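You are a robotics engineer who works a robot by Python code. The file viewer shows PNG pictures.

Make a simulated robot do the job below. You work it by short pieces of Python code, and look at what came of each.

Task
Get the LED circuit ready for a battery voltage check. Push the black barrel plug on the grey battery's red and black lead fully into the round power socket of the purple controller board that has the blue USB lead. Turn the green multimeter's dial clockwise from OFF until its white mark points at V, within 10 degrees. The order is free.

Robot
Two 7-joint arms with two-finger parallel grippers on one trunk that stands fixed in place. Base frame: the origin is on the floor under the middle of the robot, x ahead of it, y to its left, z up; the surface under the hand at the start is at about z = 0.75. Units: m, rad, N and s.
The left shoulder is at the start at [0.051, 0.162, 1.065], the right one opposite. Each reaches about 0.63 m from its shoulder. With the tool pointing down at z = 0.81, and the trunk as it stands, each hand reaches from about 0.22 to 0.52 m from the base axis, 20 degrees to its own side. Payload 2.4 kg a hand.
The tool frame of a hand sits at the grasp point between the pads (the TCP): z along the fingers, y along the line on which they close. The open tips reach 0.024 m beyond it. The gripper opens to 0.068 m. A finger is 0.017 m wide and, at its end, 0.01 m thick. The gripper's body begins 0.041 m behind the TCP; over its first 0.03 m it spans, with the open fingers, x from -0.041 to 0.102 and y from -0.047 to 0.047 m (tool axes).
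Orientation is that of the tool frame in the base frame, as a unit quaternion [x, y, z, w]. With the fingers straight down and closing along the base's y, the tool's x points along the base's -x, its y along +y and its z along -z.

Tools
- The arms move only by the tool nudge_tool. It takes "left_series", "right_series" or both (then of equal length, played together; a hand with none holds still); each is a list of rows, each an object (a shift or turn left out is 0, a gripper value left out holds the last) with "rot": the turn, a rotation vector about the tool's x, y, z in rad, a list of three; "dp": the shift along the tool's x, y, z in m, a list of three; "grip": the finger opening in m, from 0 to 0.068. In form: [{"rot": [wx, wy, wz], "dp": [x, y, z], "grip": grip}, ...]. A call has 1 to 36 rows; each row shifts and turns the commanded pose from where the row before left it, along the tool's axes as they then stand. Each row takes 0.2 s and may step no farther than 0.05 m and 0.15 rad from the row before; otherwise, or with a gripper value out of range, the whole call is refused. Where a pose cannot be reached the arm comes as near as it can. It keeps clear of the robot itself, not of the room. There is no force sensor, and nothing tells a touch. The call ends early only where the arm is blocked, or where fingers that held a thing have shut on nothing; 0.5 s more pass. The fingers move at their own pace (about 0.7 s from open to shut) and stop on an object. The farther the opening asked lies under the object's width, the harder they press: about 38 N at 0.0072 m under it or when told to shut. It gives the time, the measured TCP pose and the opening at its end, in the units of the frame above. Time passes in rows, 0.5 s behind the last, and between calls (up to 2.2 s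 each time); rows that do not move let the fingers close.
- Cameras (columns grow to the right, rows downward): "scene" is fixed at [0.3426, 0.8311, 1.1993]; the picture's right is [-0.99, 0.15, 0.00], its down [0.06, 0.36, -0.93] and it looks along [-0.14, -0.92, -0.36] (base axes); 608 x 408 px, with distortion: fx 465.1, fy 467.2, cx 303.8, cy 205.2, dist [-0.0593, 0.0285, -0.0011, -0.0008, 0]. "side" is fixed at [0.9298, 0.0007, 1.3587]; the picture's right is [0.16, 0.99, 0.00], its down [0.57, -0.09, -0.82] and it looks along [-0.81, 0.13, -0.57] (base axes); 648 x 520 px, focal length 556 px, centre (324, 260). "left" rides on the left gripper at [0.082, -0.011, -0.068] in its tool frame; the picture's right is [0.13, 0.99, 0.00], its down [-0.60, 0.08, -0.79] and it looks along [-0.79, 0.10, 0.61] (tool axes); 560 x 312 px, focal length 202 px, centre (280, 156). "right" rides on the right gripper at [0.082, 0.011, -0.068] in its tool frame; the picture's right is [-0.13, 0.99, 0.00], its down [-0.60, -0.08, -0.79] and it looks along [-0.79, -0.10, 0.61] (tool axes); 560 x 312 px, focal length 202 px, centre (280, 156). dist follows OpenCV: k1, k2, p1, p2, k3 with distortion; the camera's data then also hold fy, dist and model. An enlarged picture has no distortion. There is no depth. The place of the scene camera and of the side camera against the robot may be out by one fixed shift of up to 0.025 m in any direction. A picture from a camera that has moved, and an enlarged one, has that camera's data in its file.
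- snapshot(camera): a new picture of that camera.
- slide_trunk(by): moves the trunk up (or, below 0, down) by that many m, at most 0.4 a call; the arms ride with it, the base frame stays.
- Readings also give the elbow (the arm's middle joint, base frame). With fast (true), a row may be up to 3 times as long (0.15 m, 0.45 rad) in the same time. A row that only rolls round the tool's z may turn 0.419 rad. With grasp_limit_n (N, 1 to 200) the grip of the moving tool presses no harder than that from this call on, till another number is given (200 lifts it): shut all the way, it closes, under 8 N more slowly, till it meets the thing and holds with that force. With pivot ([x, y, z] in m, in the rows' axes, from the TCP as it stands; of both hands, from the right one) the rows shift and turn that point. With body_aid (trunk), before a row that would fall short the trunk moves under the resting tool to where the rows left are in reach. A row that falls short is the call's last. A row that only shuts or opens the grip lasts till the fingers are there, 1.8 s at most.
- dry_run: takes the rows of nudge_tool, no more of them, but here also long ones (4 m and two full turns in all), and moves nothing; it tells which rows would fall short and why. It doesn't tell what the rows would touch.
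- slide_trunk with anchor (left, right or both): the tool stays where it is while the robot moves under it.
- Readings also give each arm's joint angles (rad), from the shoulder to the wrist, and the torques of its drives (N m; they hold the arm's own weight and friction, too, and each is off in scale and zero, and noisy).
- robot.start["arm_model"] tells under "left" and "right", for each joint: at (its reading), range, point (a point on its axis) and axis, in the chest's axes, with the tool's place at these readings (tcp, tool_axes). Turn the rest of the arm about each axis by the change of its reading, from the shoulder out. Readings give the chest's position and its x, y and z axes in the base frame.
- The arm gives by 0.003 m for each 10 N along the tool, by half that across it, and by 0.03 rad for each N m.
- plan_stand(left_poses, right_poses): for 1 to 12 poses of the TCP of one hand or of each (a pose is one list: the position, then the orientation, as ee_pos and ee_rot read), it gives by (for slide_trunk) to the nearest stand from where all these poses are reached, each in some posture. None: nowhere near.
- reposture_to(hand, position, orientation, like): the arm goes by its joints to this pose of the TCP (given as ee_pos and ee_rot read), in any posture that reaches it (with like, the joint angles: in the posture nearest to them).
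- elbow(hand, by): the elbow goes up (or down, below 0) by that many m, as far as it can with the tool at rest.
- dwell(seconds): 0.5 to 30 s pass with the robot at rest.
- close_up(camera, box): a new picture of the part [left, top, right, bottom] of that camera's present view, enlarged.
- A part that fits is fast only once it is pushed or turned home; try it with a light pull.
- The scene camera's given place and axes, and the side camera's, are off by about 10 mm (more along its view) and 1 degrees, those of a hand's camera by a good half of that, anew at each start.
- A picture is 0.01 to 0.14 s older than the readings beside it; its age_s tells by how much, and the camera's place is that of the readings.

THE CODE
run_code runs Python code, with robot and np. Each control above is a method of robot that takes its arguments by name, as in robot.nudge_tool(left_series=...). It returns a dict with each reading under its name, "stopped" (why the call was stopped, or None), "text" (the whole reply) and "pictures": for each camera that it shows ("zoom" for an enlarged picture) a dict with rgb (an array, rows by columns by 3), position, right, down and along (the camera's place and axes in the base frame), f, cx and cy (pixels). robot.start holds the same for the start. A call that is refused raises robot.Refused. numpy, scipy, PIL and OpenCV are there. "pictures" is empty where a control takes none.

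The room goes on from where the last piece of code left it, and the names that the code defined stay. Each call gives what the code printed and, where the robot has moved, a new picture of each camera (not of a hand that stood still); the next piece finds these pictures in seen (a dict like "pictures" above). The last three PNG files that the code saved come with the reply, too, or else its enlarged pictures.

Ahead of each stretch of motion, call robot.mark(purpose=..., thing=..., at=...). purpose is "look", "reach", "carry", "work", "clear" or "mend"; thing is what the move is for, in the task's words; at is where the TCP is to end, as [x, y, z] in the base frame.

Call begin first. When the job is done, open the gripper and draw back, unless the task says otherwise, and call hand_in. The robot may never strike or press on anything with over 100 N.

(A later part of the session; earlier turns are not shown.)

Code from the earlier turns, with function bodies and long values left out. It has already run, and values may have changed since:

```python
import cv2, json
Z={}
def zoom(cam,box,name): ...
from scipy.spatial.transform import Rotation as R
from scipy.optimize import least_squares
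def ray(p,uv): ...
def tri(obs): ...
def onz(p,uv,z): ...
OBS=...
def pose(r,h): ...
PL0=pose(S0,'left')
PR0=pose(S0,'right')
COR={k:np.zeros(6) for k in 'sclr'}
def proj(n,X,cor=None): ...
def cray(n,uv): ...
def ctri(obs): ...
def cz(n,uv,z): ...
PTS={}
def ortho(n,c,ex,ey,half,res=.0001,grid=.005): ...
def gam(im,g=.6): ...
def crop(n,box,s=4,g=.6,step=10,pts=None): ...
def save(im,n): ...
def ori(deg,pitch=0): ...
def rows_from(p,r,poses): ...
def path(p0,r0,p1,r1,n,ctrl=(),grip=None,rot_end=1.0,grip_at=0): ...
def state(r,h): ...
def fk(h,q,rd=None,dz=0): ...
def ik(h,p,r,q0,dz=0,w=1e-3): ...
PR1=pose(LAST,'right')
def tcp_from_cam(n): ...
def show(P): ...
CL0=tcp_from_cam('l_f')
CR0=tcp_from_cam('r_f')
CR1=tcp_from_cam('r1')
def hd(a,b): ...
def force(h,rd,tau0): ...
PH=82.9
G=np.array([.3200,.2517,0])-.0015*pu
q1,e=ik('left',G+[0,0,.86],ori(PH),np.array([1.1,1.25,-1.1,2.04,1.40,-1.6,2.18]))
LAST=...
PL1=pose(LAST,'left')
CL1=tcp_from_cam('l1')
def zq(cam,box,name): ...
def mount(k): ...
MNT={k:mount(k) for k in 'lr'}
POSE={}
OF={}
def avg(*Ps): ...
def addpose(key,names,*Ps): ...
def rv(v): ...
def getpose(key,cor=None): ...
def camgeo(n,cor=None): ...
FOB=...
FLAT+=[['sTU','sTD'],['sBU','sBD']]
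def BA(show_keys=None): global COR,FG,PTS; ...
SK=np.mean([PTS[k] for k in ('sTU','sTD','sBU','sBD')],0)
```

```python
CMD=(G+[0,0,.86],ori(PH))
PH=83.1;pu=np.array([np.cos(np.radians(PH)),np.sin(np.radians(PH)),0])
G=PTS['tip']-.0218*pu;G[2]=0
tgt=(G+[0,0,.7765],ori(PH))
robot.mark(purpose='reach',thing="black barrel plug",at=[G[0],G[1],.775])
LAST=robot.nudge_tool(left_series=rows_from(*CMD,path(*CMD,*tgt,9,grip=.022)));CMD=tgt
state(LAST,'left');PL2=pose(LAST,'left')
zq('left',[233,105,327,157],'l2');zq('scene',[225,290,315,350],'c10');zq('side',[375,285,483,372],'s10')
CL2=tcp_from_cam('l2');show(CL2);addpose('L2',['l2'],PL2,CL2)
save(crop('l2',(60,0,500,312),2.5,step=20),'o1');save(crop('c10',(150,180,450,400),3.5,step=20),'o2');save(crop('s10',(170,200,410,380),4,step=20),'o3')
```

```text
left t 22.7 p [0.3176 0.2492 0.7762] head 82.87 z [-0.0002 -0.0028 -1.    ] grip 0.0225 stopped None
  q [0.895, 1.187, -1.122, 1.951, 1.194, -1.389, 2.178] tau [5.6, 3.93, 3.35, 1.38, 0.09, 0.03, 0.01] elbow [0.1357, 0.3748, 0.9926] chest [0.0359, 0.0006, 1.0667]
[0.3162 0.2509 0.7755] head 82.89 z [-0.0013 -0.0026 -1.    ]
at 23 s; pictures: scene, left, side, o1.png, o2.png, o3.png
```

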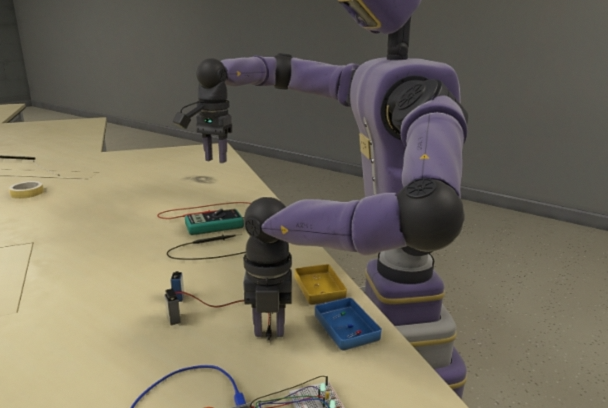

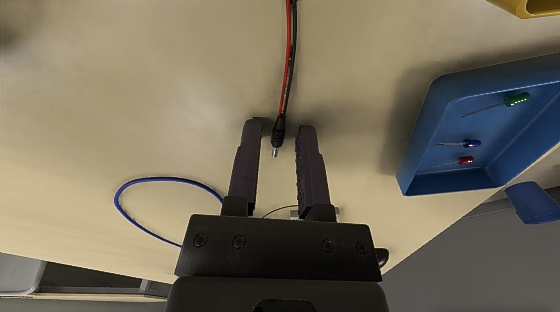

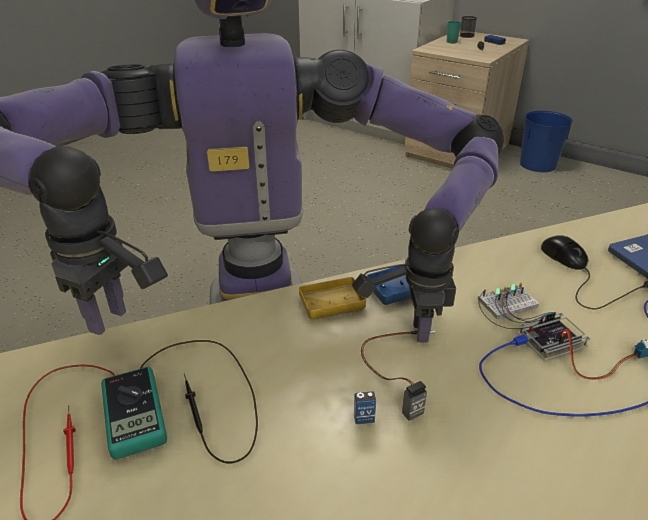

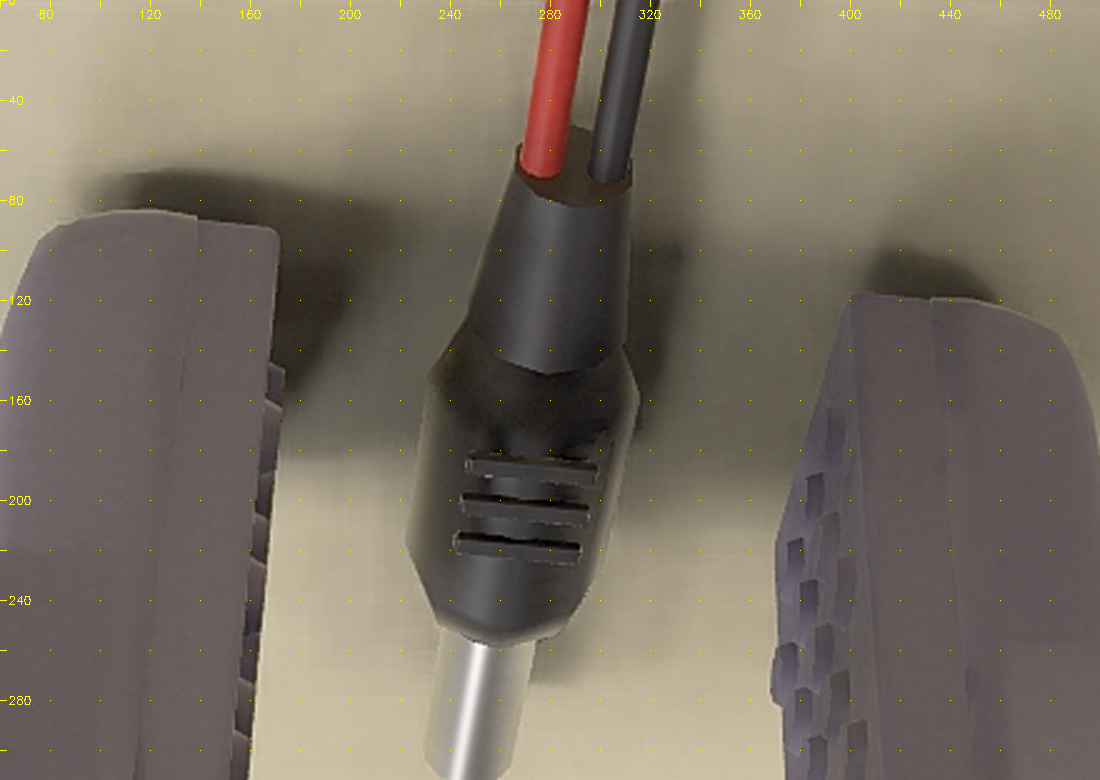

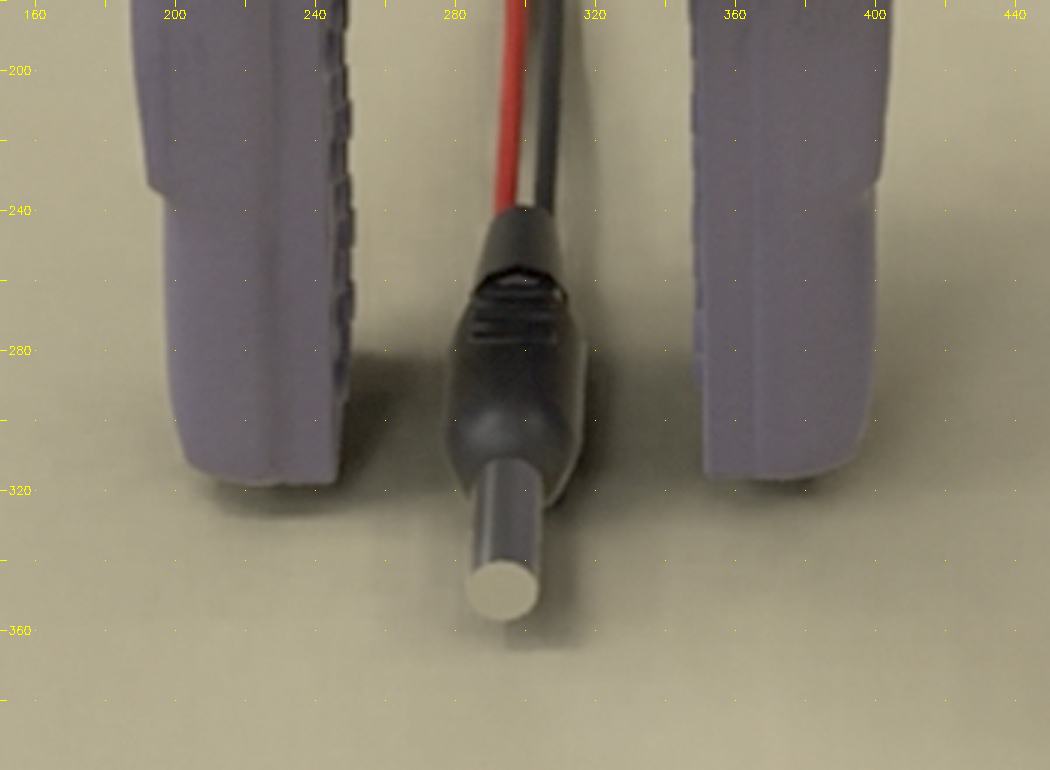

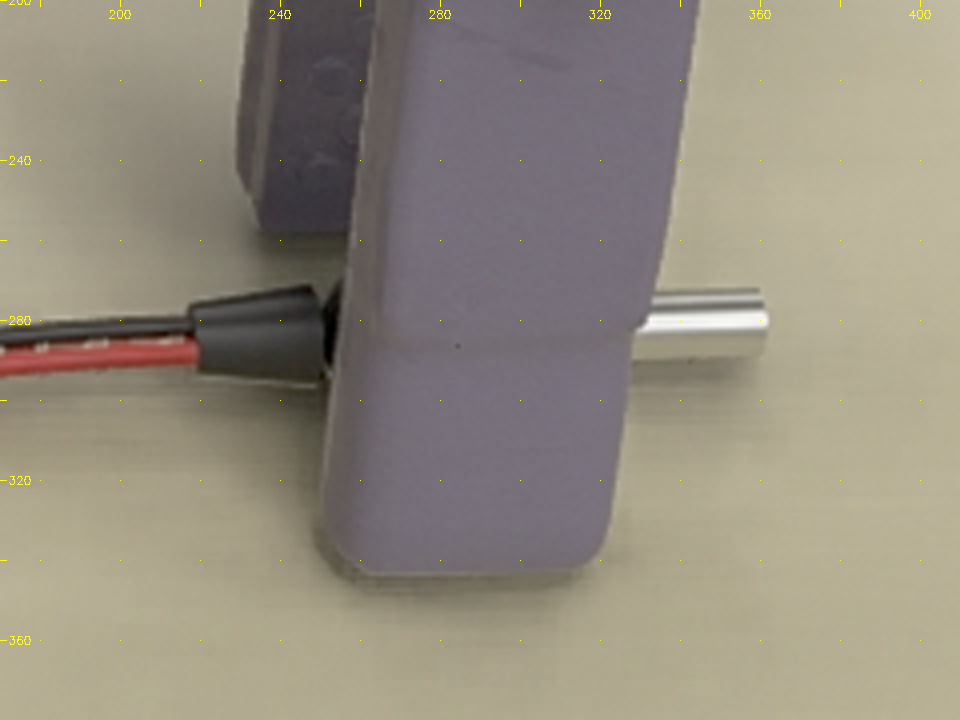

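```python
OBS['tail']+=[('l2',(289.5,67))];OBS['rib']+=[('l2',(270,204.5))];OBS['tip']+=[('l2',(247.5,301.5))]
FOB+=[('l2',(172,91),'L2',1,-1,.0111,0,.0001),('l2',(400.5,117),'L2',1,1,.0111,0,.0001),('l2',(370,216),'L2',-1,1,.0111,0,.0003),
('c10',(245.7,318),'L2',-1,-1,.0111,0,.0001),('c10',(351.5,316.5),'L2',-1,1,.0111,0,.0001),('s10',(235,258),'L2',1,1,.0111,0,.0002)]
BA(['tip','tail','rib','sTU','sTD','sBU','sBD'])
p,M=getpose('L2');print('tcp',p)
for k in ('tip','tail','rib'): print(k,(PTS[k]-p)@M)
```

```text
cost 48.041917798656286 289 126 FG [-0.0004  0.0008 -0.    ]
s [ 0.0005  0.0148 -0.0014  0.0045 -0.0043  0.0043]
c [-0.0155  0.0107 -0.0139  0.002   0.0025 -0.0124]
l [ 0.0008 -0.0063 -0.0099  0.0013 -0.0005 -0.0117]
r [0.0093 0.0008 0.0033 0.0026 0.011  0.    ]
L0 [-0.0001 -0.0002  0.0008 -0.     -0.0002  0.0001]
L0b [-0.0001 -0.      0.     -0.0001  0.0003 -0.    ]
R0 [ 0.0001  0.0005 -0.0001  0.      0.0001  0.0006]
R1 [-0.0002 -0.0001 -0.0001 -0.0001 -0.0001 -0.0004]
L1 [-0.0001  0.0002 -0.0003 -0.0001  0.0002 -0.    ]
L2 [ 0.0004 -0.0003 -0.0001  0.     -0.      0.    ]
tip [0.3206 0.2721 0.7542] [0.15, 0.15, 0.39, 0.14, 0.07]
tail [0.3161 0.2347 0.754 ] [0.06, 0.02, 0.06]
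rib [0.3179 0.2495 0.7586] [0.17, 0.15, 0.14, 0.11]
sTU [0.3844 0.4099 0.7634] [0.12, 0.25, 0.23]
sTD [0.3912 0.4115 0.7633] [0.13, 0.07, 0.07]
sBU [0.3845 0.4099 0.7562] [0.08, 0.25, 0.23]
sBD [0.3911 0.4115 0.7561] [0.1, 0.31, 0.24]
tcp [0.3172 0.2497 0.7758]
tip [-0.0227 -0.0005  0.0215]
tail [ 0.015  -0.0008  0.0218]
rib [ 0.0001 -0.0006  0.0171]
at 23 s; pictures: none, as the robot has not moved
```

```python
robot.mark(purpose='reach',thing="black barrel plug",at=[G[0],G[1],.7748])
d=np.array([-.0005,-.0004,.0013])
LAST=robot.nudge_tool(left_series=[{'dp':d.tolist()},{'grip':0.0}],grasp_limit_n=35);CMD=(CMD[0]+CMD[1].apply(d),CMD[1])
state(LAST,'left');PL3=pose(LAST,'left')
zq('left',[233,110,327,162],'l3');zq('scene',[225,290,315,350],'c11');zq('side',[375,285,483,372],'s11')
CL3=tcp_from_cam('l3');show(CL3);addpose('L3',['l3'],PL3,CL3)
save(crop('l3',(100,0,460,312),2.5,step=20),'o1');save(crop('c11',(150,180,450,400),3.5,step=20),'o2');save(crop('s11',(170,200,410,380),4,step=20),'o3')
```

```text
left t 23.6 p [0.319  0.2507 0.7759] head 82.87 z [-0.0002 -0.0028 -1.    ] grip 0.008 stopped None
  q [0.897, 1.183, -1.121, 1.941, 1.197, -1.388, 2.171] tau [5.47, 4.08, 3.47, 1.07, 0.07, 0.06, -0.03] elbow [0.1357, 0.3748, 0.9926] chest [0.0359, 0.0006, 1.0667]
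[0.3188 0.2497 0.775 ] head 82.77 z [-0.0039 -0.0028 -1.    ]
at 24 s; pictures: scene, left, side, o1.png, o2.png, o3.png
```

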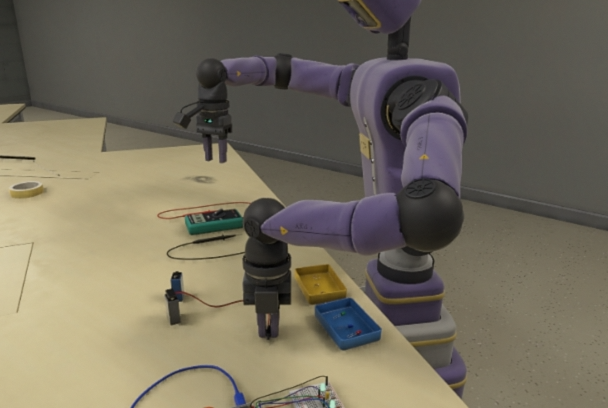

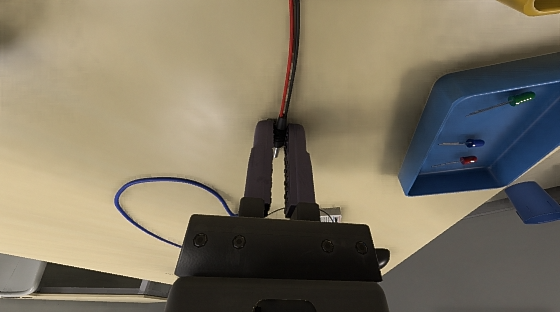

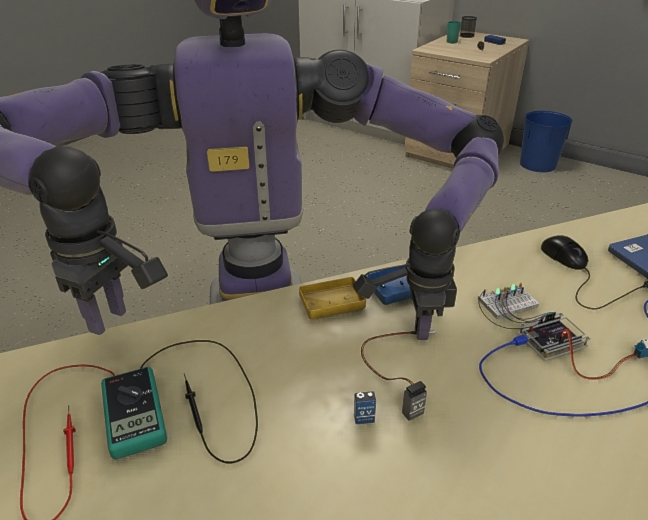

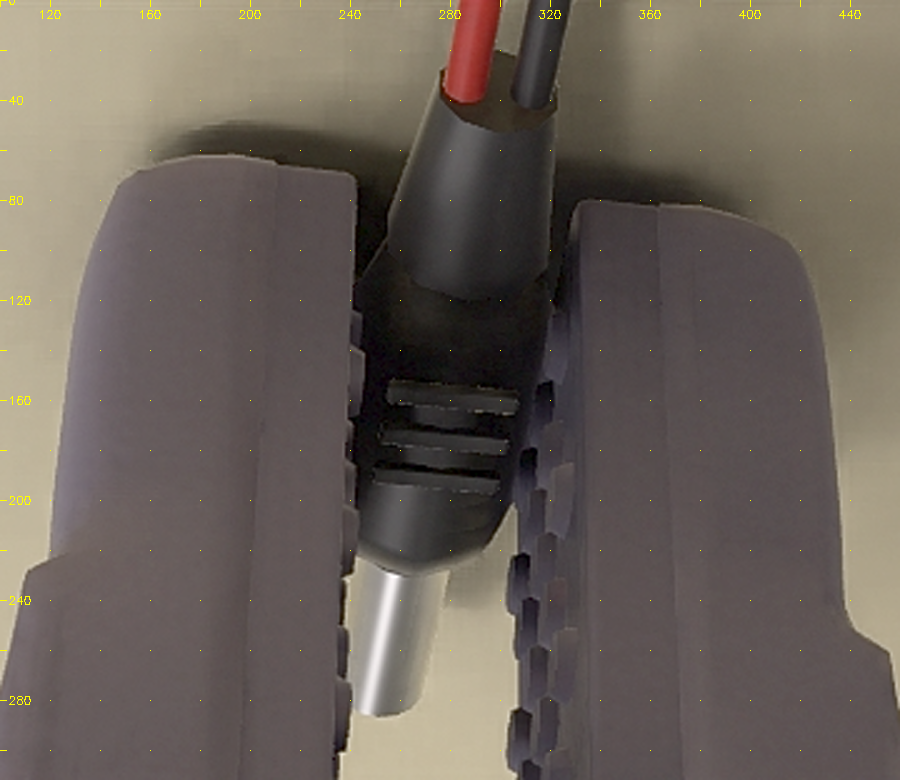

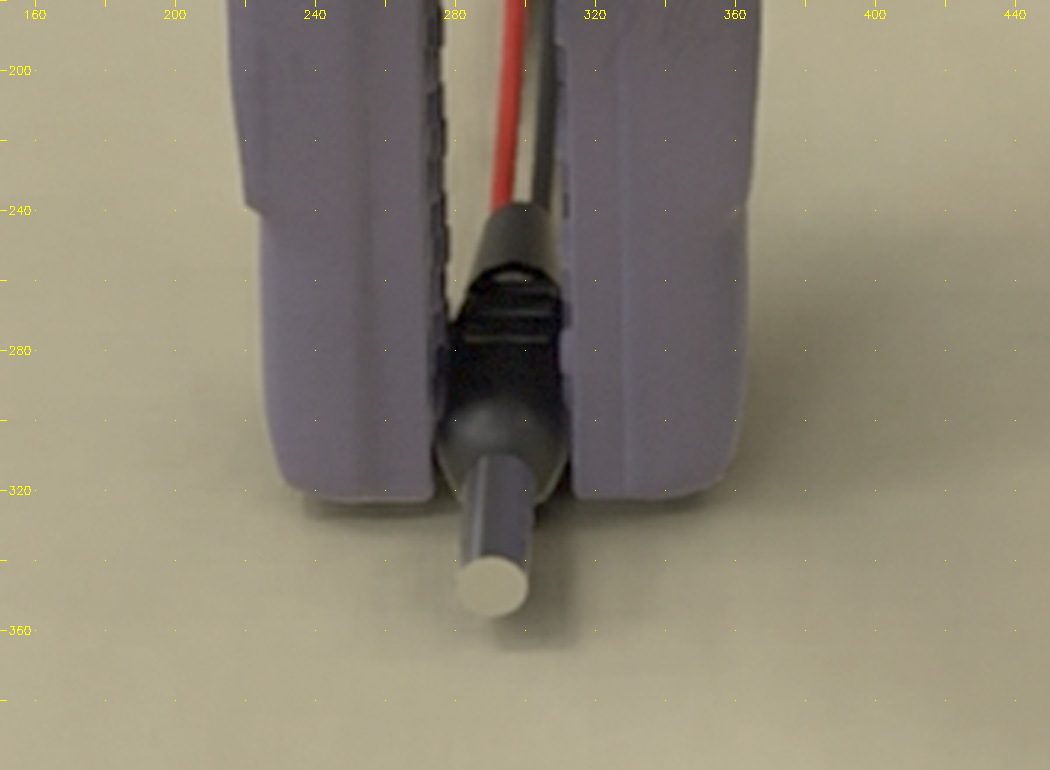

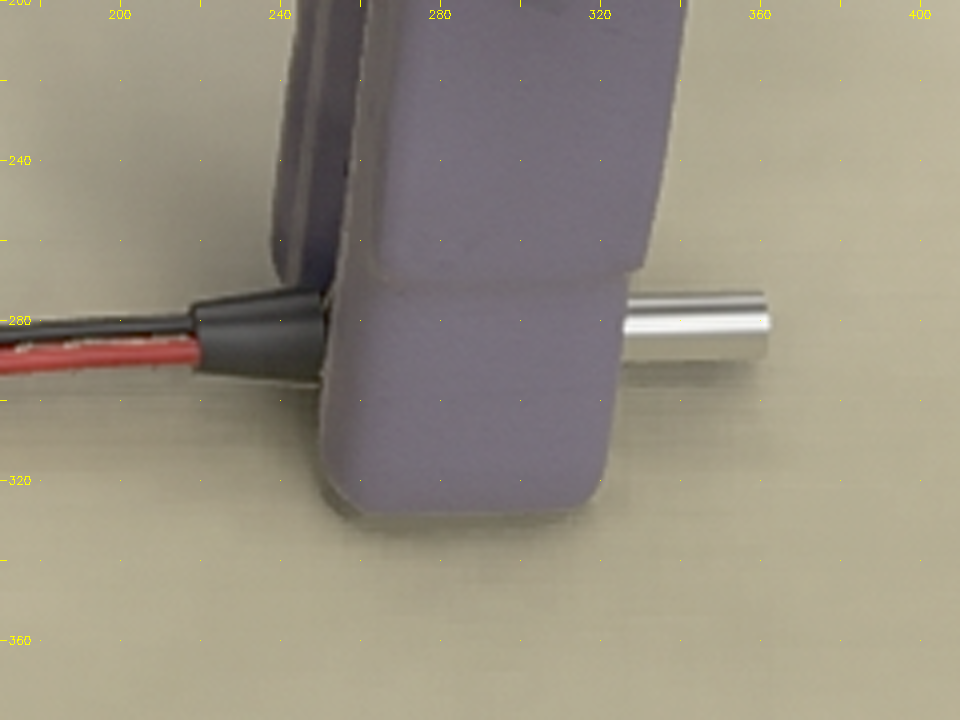

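```python
SK=np.mean([PTS[k] for k in ('sTU','sTD','sBU','sBD')],0);SH=(hd(PTS['A'],PTS['B'])+hd(PTS['D'],PTS['C']))/2
su=np.array([np.cos(np.radians(SH)),np.sin(np.radians(SH)),0]);sv=np.array([-su[1],su[0],0]);SM=np.stack([su,sv,[0,0,1]],1)
TIP=np.array([-.0222,0,.0204])
print(SK,SH,'usb lead in socket frame',[(cz('side' if 0 else 's_board',uv,z)-SK)@SM for uv,z in (((65,308),.76),((0,333),.757),((168,285),.765))])
tgt=(SK-.010*su-ori(SH).apply(TIP),ori(SH))
ps=path(*CMD,*tgt,16,ctrl=[CMD[0]+[0,0,.05],tgt[0]-.035*su+[0,0,.045]])
for q in ps: print((q[0]+q[1].apply([0,0,.024])-SK)@SM,np.linalg.norm(q[0]+q[1].apply([.015,0,.02])-[.459,.191,.80]).round(3))
rows=rows_from(*CMD,ps)
dr=robot.dry_run(left_series=rows+[{'dp':[-.03,0,0]},{'dp':[0,0,-.1]}])['text'];print(dr)
if 'every row' in dr:
    robot.mark(purpose='carry',thing="black barrel plug",at=tgt[0].tolist())
    LAST=robot.nudge_tool(left_series=rows);CMD=tgt
    state(LAST,'left');PL4=pose(LAST,'left');T4=np.array(LAST['left_joint torques'])
    zq('left',[233,110,327,162],'l4a');zq('left',[233,138,327,190],'l4');zq('side',[480,305,588,392],'s12')
    CL4=tcp_from_cam('l4');show(CL4);addpose('L4',['l4','l4a'],PL4,CL4);print(CMD[0])
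    save(crop('l4',(60,0,420,312),3,step=20),'o1');save(crop('l4a',(100,0,460,312),2.5,step=20),'o2');save(crop('s12',(120,190,420,390),4,step=20),'o3')
```

```text
[0.3878 0.4107 0.7597] 101.58760035062782 usb lead in socket frame [array([-0.0316,  0.0251,  0.0003]), array([-0.05  ,  0.0258, -0.0027]), array([-0.0063,  0.0186,  0.0053])]
[-0.143   0.0998 -0.0069] 0.155
[-0.1426  0.0993 -0.0024] 0.153
[-0.1411  0.0974  0.004 ] 0.151
[-0.1379  0.0933  0.0112] 0.147
[-0.1322  0.0862  0.0182] 0.143
[-0.1239  0.0762  0.024 ] 0.14
[-0.1132  0.0637  0.028 ] 0.137
[-0.1007  0.0499  0.0296] 0.138
[-0.0873  0.0361  0.0287] 0.143
[-0.074   0.0237  0.0255] 0.15
[-0.0617  0.0136  0.0204] 0.159
[-0.0511  0.0065  0.0142] 0.168
[-0.0428  0.0024  0.0077] 0.176
[-0.0369  0.0005  0.002 ] 0.183
[-0.0334  0.     -0.0021] 0.187
[-0.0322 -0.     -0.0036] 0.188
every row is in reach
left t 27.6 p [0.393  0.38   0.7798] head 101.36 z [ 0.0003 -0.0028 -1.    ] grip 0.008 stopped None
  q [1.04, 1.033, -1.004, 1.114, 1.292, -1.41, 1.778] tau [6.94, 3.72, 3.14, 1.01, 0.08, 0.06, 0.01] elbow [0.1705, 0.3567, 0.9899] chest [0.0364, 0.001, 1.0667]
[0.3935 0.3802 0.7796] head 101.45 z [ 0.0007 -0.0012 -1.    ]
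[0.3943 0.3791 0.7801]
at 28 s; pictures: scene, left, side, o1.png, o2.png, o3.png
```

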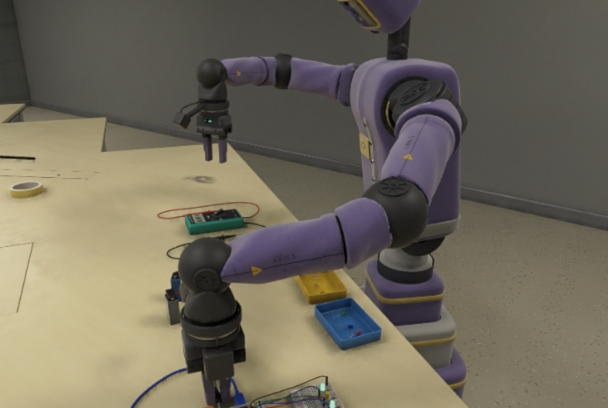

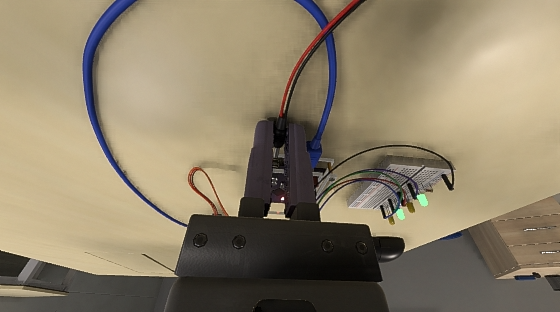

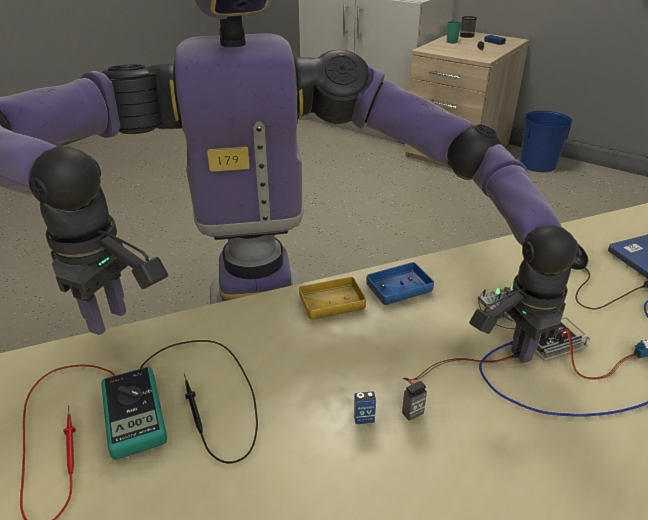

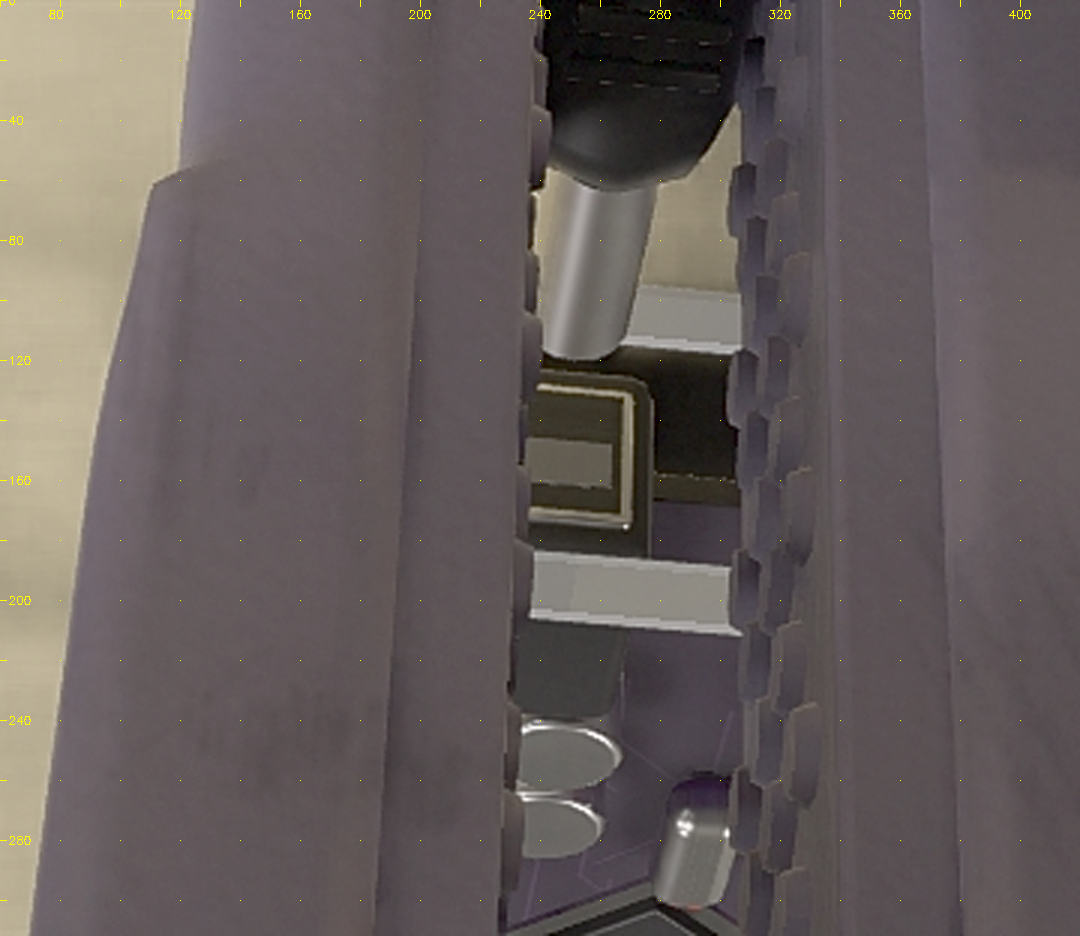

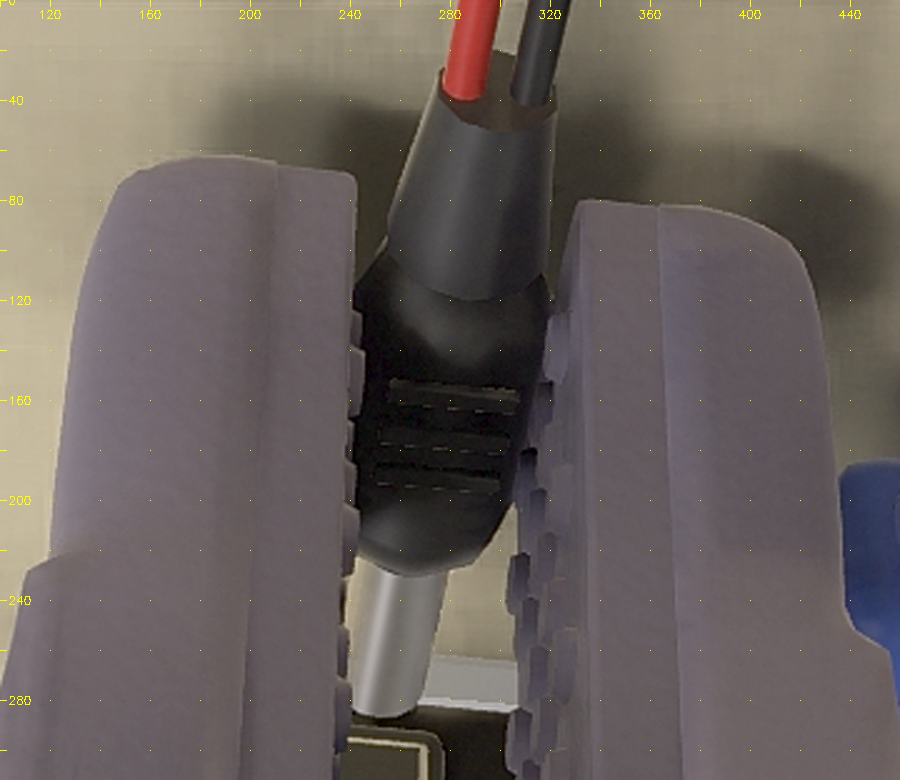

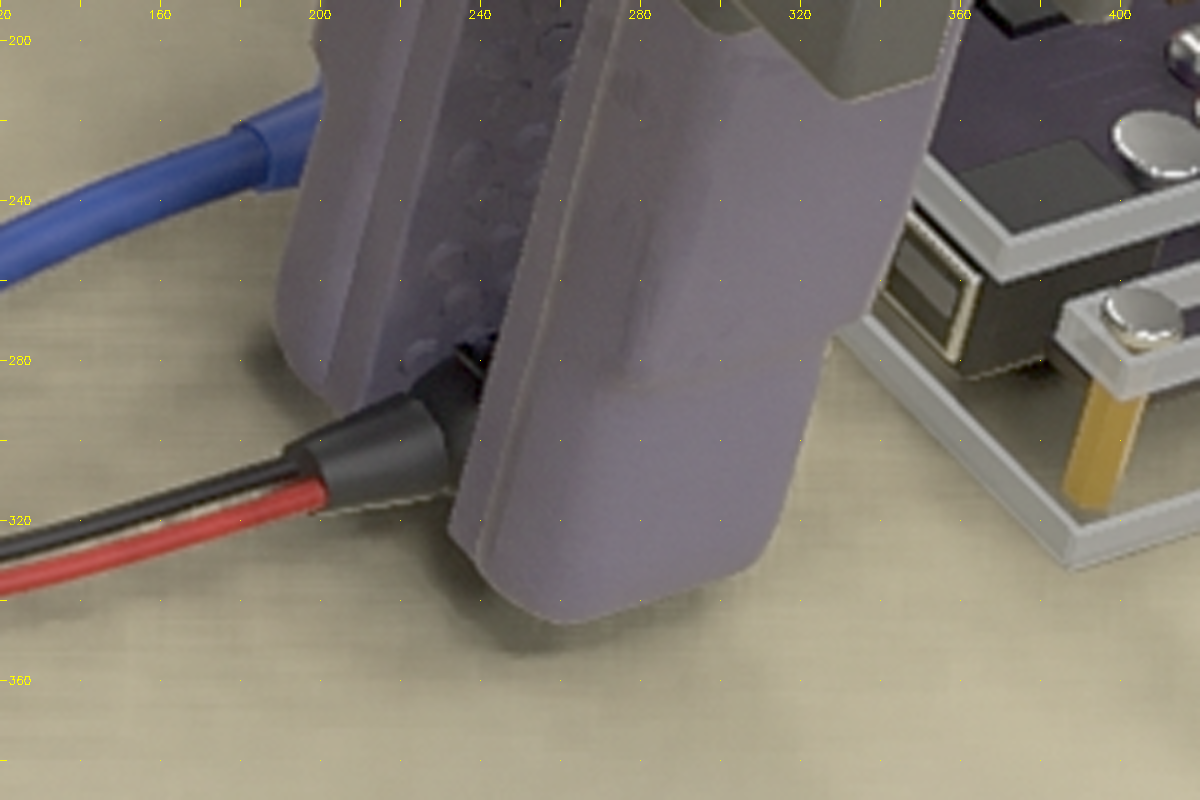

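```python
OBS['sBU']+=[('l4',(271.7,130.3))];OBS['sTU']+=[('l4',(270.7,176.3))]
FOB+=[('l3',(242.8,69.5),'L3',1,-1,.004,0,.0002),('l3',(331,79.7),'L3',1,1,.004,0,.0002),('c11',(273.7,322.9),'L3',-1,-1,.004,0,.0002),('c11',(314,322.6),'L3',-1,1,.004,0,.0002),('s12',(232,322.5),'L4',1,-1,.004,0,.0002)]
HOB=[('s11',(218.5,284.5),'L3',0),('l3',(299.8,36.3),'L3',0),('s12',(196.3,310),'L4',0),('l4a',(299.6,35.6),'L4',0),
('s11',(361.3,281.2),'L3',1),('c11',(290.6,347.7),'L3',1),('l3',(253.5,275.5),'L3',1),('l4a',(253.3,276),'L4',1)]
HP=np.array([[.0155,0,.0204],[-.0222,0,.0204]])
def BA(show_keys=None):
    global COR,PTS,FG,HP
    keys=list(OBS);ck=list('sclr')+list(POSE);nc=6*len(ck)
    x0=np.concatenate([COR[k] for k in ck]+[FG]+[ctri(OBS[k])[0] for k in keys]+[HP.ravel()])
    def unpack(x):
        return {k:x[6*i:6*i+6] for i,k in enumerate(ck)},x[nc:nc+3],{k:x[nc+3+3*i:nc+6+3*i] for i,k in enumerate(keys)},x[-6:].reshape(2,3)
    def res(x):
        cor,fg,P,hp=unpack(x);out=[];cache={}
        def e(n,uv,X,sig):
            if n not in cache: cache[n]=camgeo(n,cor)
            o,M,p=cache[n];v=(X-o)@M
            return np.array([p['cx']+p['f']*v[0]/v[2]-uv[0],p['cy']+p['f']*v[1]/v[2]-uv[1]])/np.hypot(.8,sig*p['f']/v[2])
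        for k in 'sc': out+=[cor[k][:3]/.018,cor[k][3:]/.015]
        for k in 'lr': out+=[cor[k][:3]/.006,cor[k][3:]/.009]
        for k in POSE: w=np.sqrt(POSE[k][2]);out+=[cor[k][:3]/.0006*w,cor[k][3:]/.0014*w]
        out.append(fg/.0005)
        for k in keys:
            for n,uv in OBS[k]: out.append(e(n,uv,P[k],.00008))
        for n,uv,key,sx,sy,h,ey,sig in FOB:
            p,M=getpose(key,cor);out.append(e(n,uv,p+M@[sx*(.0085+fg[0]),sy*(h+ey+fg[1]),.024+fg[2]],sig))
        for n,uv,key,i in HOB:
            p,M=getpose(key,cor);out.append(e(n,uv,p+M@hp[i],.00008))
        for g in FLAT:
            z=np.array([P[k][2] for k in g]);out.append((z-z.mean())/.0002)
        return np.concatenate(out)
    s=least_squares(res,x0,loss='soft_l1',f_scale=2,x_scale=.001,max_nfev=25)
    COR,FG,PTS,HP=unpack(s.x)
    print('cost',s.cost,len(s.fun),len(s.x),'FG',FG,'HP',HP,'l',COR['l'])
    for k in (show_keys or keys): print(k,PTS[k],ctri(OBS[k])[1])
BA(['sTU','sTD','sBU','sBD'])
SK=np.mean([PTS[k] for k in ('sTU','sTD','sBU','sBD')],0);SH=(hd(PTS['A'],PTS['B'])+hd(PTS['D'],PTS['C']))/2
su=np.array([np.cos(np.radians(SH)),np.sin(np.radians(SH)),0]);sv=np.array([-su[1],su[0],0]);SM=np.stack([su,sv,[0,0,1]],1)
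p,M=getpose('L4');print(SK,SH,p,COR['L4'])
for h in HP: print('in socket frame mm',(p+M@h-SK)@SM*1000)
th=np.linspace(0,2*np.pi,24,endpoint=False)
def ring(c,r): return c+r*(np.cos(th)[:,None]*sv+np.sin(th)[:,None]*np.array([0,0,1]))
tip=p+M@HP[1];fut=tip+su*((SK-tip)@su)
P=np.vstack([ring(tip,.00225),ring(fut,.00225),ring(p+M@HP[0],.0023),[PTS[k] for k in ('sTU','sTD','sBU','sBD')]])
save(crop('l4',(200,60,330,220),6,pts=proj('l4',P)),'o1');save(crop('s12',(170,225,390,335),6,pts=proj('s12',P)),'o2')
```

```text
cost 54.12614806078035 331 144 FG [-0.0004  0.0008 -0.    ] HP [[ 0.016   0.0001  0.021 ]
 [-0.0218  0.0001  0.0204]] l [ 0.0008 -0.0062 -0.0096  0.0018 -0.0006 -0.0121]
sTU [0.3842 0.4095 0.7634] [0.08, 0.28, 0.22, 0.12]
sTD [0.391  0.411  0.7632] [0.12, 0.07, 0.08]
sBU [0.3843 0.4094 0.7562] [0.09, 0.23, 0.23, 0.03]
sBD [0.391  0.411  0.7561] [0.1, 0.31, 0.24]
[0.3876 0.4102 0.7597] 101.60094233816955 [0.3936 0.3806 0.7799] [ 0.0003  0.0005  0.0002  0.0001 -0.     -0.    ]
in socket frame mm [-46.2429   0.2972  -0.7876]
in socket frame mm [-8.4993  0.1646 -0.2481]
at 28 s; pictures: o1.png, o2.png
```

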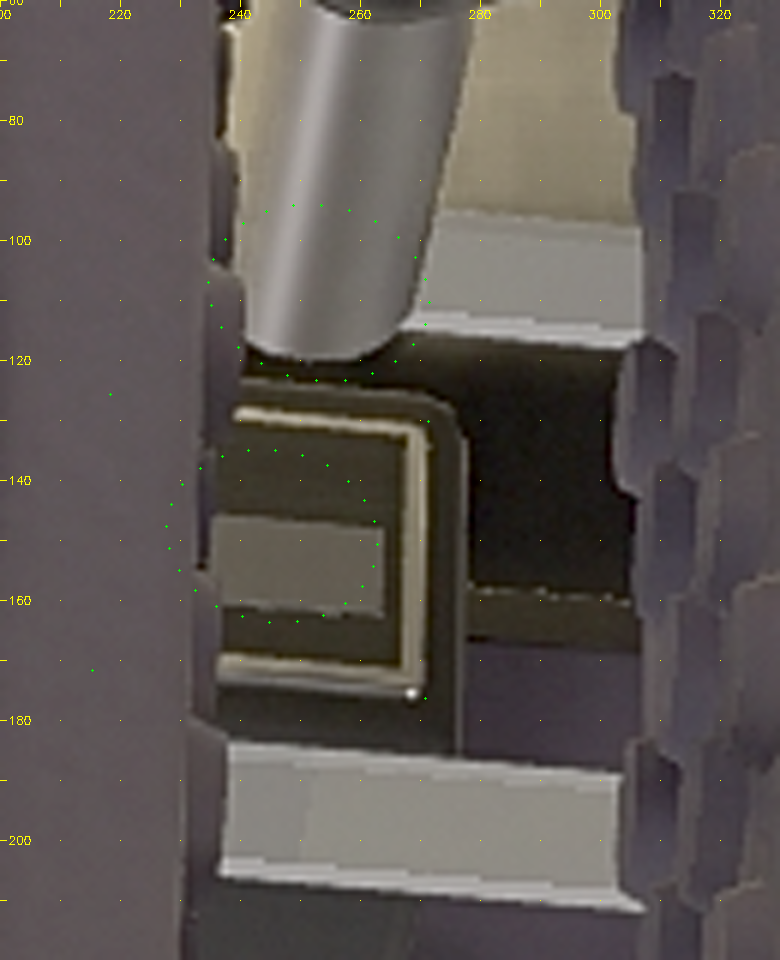

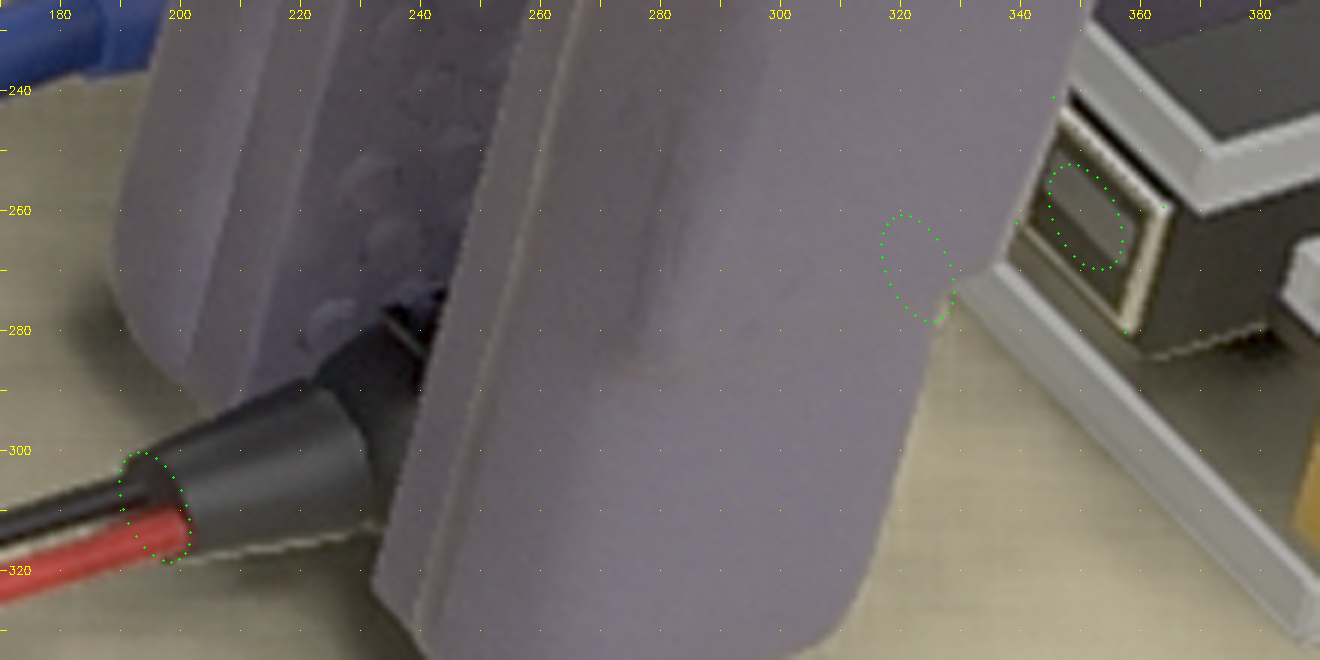

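```python
def lmove(d,n,**kw):
    global CMD,LAST
    tgt=(CMD[0]+SM@np.array(d),CMD[1])
    LAST=robot.nudge_tool(left_series=rows_from(*CMD,path(*CMD,*tgt,n)),**kw);CMD=tgt
    state(LAST,'left');print('force (socket frame)',force('left',LAST,T4)@SM,'cmd',(CMD[0]-SK)@SM*1000)
def look(i):
    zq('left',[233,112,327,164],f'l{i}a');zq('left',[233,130,327,182],f'l{i}');zq('side',[490,305,598,392],f's{i}')
    addpose(f'L{i}',[f'l{i}',f'l{i}a'],pose(LAST,'left'),tcp_from_cam(f'l{i}'))
    p,M=getpose(f'L{i}');print('tcp by readings',(p-SK)@SM*1000,'tip',(p+M@HP[1]-SK)@SM*1000)
    save(crop(f'l{i}',(200,50,330,220),6),'o1');save(crop(f's{i}',(130,215,350,335),6),'o2');save(Z[f's{i}']['rgb'],'o3')
robot.mark(purpose='carry',thing="black barrel plug",at=(CMD[0]+SM@[.007,-.00015,.0006]).tolist())
lmove([.007,-.00015,.0006],4);look(20)
```

```text
left t 28.6 p [0.3933 0.3857 0.7803] head 101.36 z [ 0.0003 -0.0028 -1.    ] grip 0.008 stopped None
  q [1.042, 1.037, -1.0, 1.093, 1.297, -1.408, 1.756] tau [6.63, 4.57, 3.2, 1.08, 0.03, 0.01, 0.02] elbow [0.1675, 0.3554, 0.99] chest [0.0364, 0.0011, 1.0667]
force (socket frame) [0.869  1.5416 1.0749] cmd [-24.7588  -0.3917  21.0317]
tcp by readings [-24.805   -0.2846  20.8544] tip [-3.0927 -0.3099  0.3994]
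at 29 s; pictures: scene, left, side, o1.png, o2.png, o3.png
```

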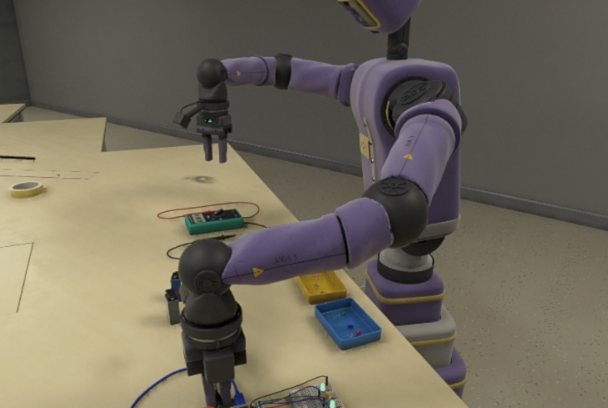

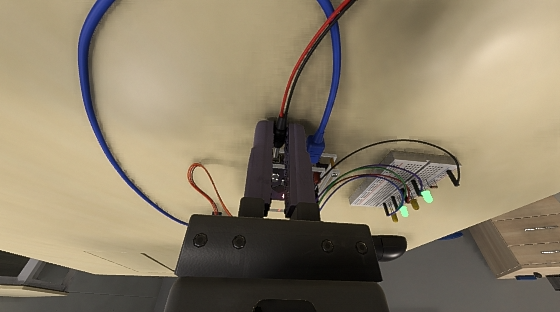

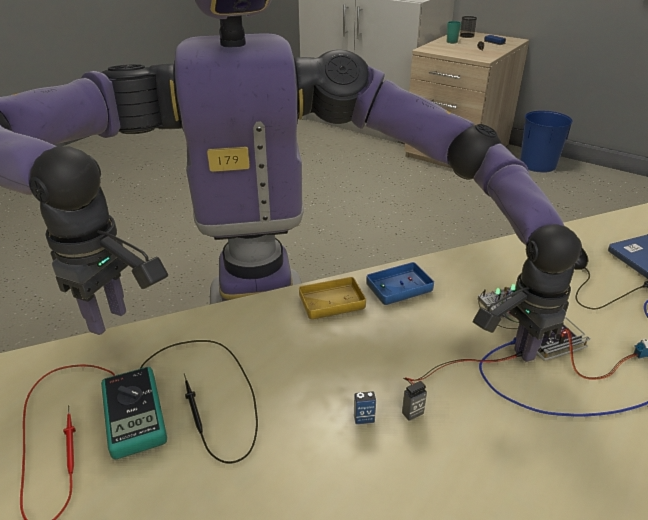

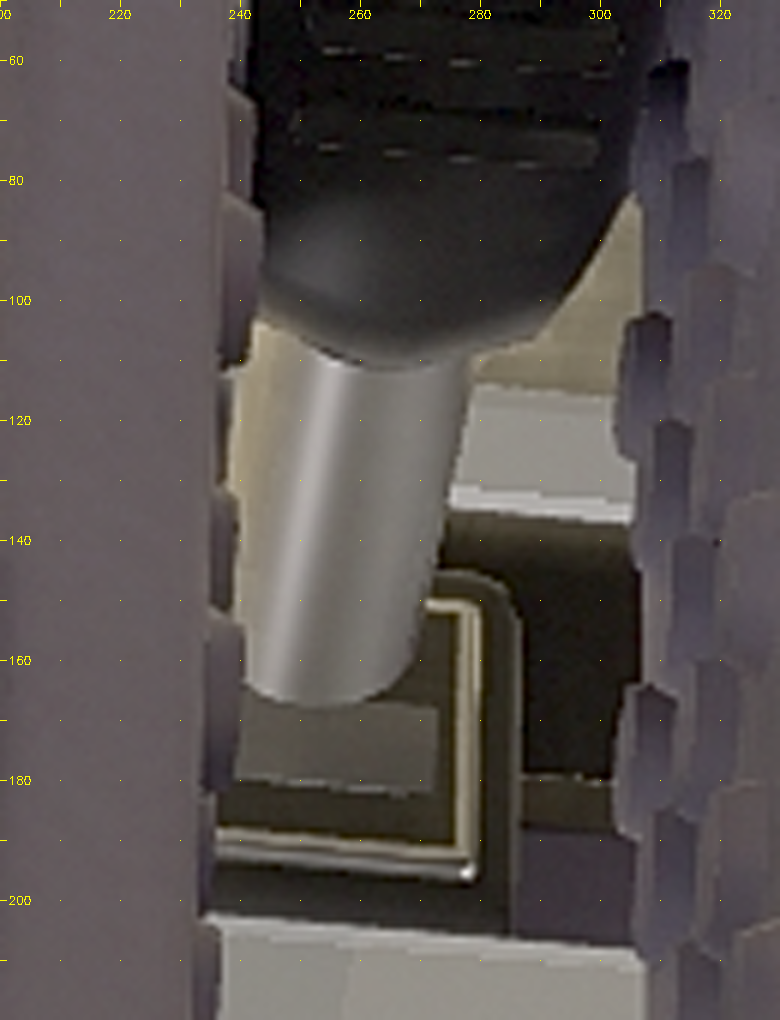

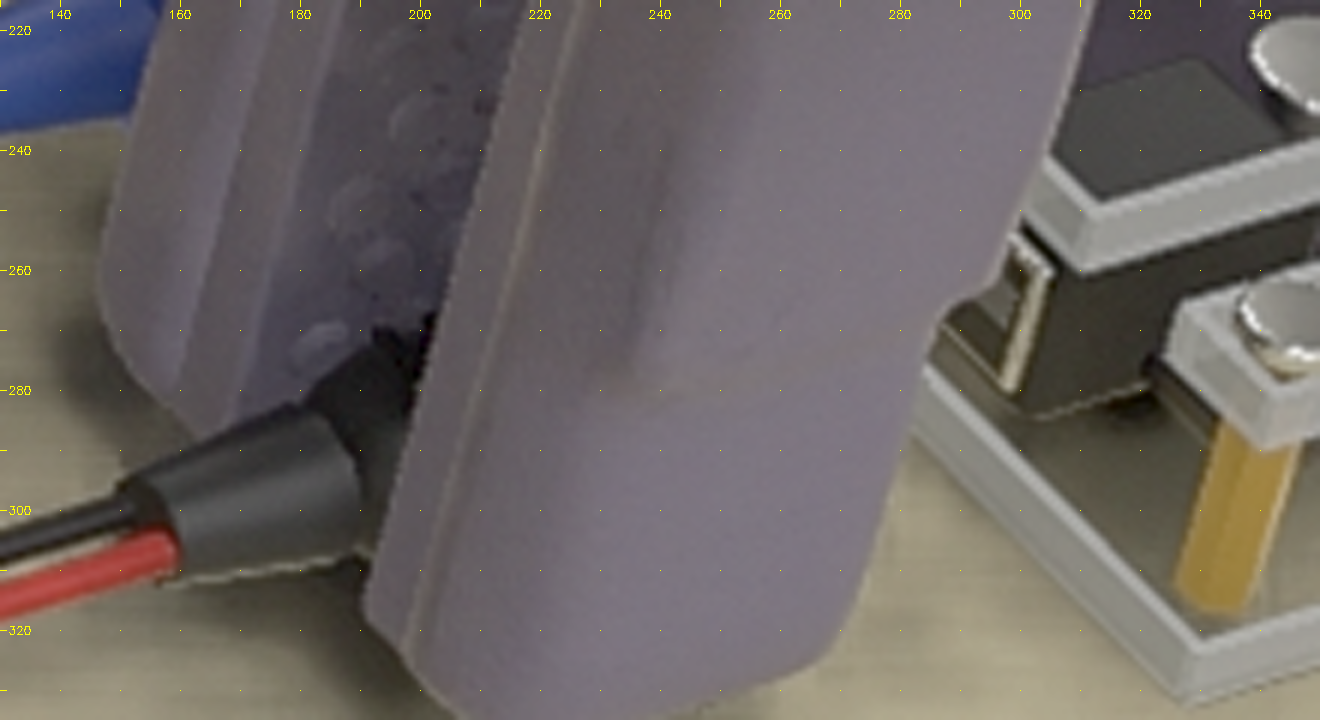

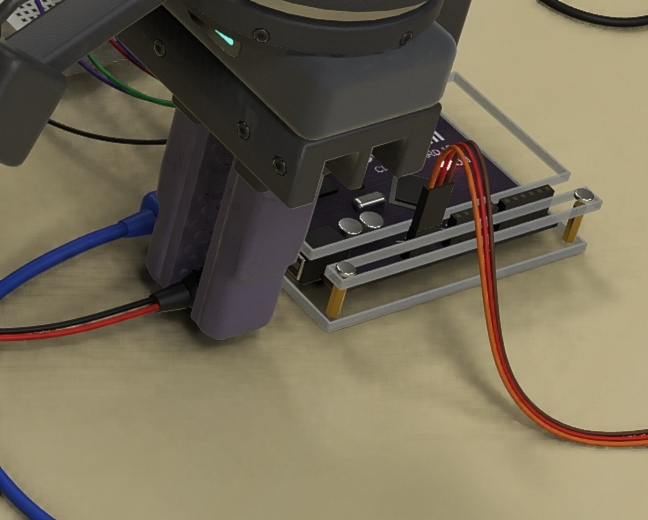

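```python
HP2=HP.copy();HP2[1,2]+=.0003
def solve(i,bu,tu,tail,fc,shift=np.zeros(3)):
    key=f'L{i}'
    def f(x):
        COR[key]=x;p,M=getpose(key)
        return np.concatenate([proj(f'l{i}',PTS['sBU']+shift)-bu if bu else [],proj(f'l{i}',PTS['sTU']+shift)-tu,proj(f's{i}',p+M@HP[0])-tail,proj(f's{i}',p+M@[.0081,-.0048,.024])-fc,x[:3]/.0006,x[3:]/.001])
    s=least_squares(f,np.zeros(6),x_scale=.001);print('res',f(s.x).round(1));p,M=getpose(key)
    for h in HP2: print('in socket frame mm',(p+M@h-SK-shift)@SM*1000)
solve(20,(280.2,150.3),(279.7,197),(154.7,304.2),(190.3,316))
```

```text
res [-0.3  0.1 -0.  -0.2 -0.2 -0.9  0.7  1.2  0.1 -0.8  0.1 -0.  -0.  -0.1]
in socket frame mm [-41.2939  -0.11    -0.0391]
in socket frame mm [-3.551  -0.2745  0.1874]
at 29 s; pictures: none, as the robot has not moved
```

```python
robot.mark(purpose='work',thing="black barrel plug into the power socket",at=(CMD[0]+SM@[.0145,.0002,-.0002]).tolist())
lmove([.009,.0002,-.0002],6);look(21)
def bshift(n,ref='s20'):
    a=cv2.cvtColor(Z[ref]['rgb'],cv2.COLOR_RGB2GRAY);b=cv2.cvtColor(Z[n]['rgb'],cv2.COLOR_RGB2GRAY);out=[]
    for (x0,y0,x1,y1) in ((325,285,365,333),(560,185,605,255)):
        m=cv2.matchTemplate(b,a[y0:y1,x0:x1],cv2.TM_CCOEFF_NORMED);_,v,_,(x,y)=cv2.minMaxLoc(m)
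        sx=.5*(m[y,x-1]-m[y,x+1])/(m[y,x-1]-2*m[y,x]+m[y,x+1]) if x<m.shape[1]-1 else 0;sy=.5*(m[y-1,x]-m[y+1,x])/(m[y-1,x]-2*m[y,x]+m[y+1,x])
        d=(cz(n,(x+sx+20,y+sy+20),.757)-cz(ref,(x0+20,y0+20),.757))@SM;out.append(d);print('board shift mm',d*1000,'match %.2f'%v)
    return out
bshift('s21')
```

```text
left t 30.0 p [0.3909 0.3952 0.7806] head 101.36 z [ 0.0006 -0.0056 -1.    ] grip 0.008 stopped None
  q [1.042, 1.044, -0.995, 1.066, 1.302, -1.407, 1.721] tau [7.72, 3.89, 3.33, 0.71, 0.07, 0.03, -0.04] elbow [0.1701, 0.3593, 0.991] chest [0.0363, 0.0006, 1.0668]
force (socket frame) [ 0.4329 -0.7853  1.1809] cmd [-15.7588  -0.1917  20.8317]
tcp by readings [-15.567    0.2631  21.2613] tip [6.1139 0.2982 0.7731]
board shift mm [-0.2305  0.5905  0.    ] match 0.96
board shift mm [-0.2615  0.0855  0.    ] match 0.99
at 30 s; pictures: scene, left, side, o1.png, o2.png, o3.png
```

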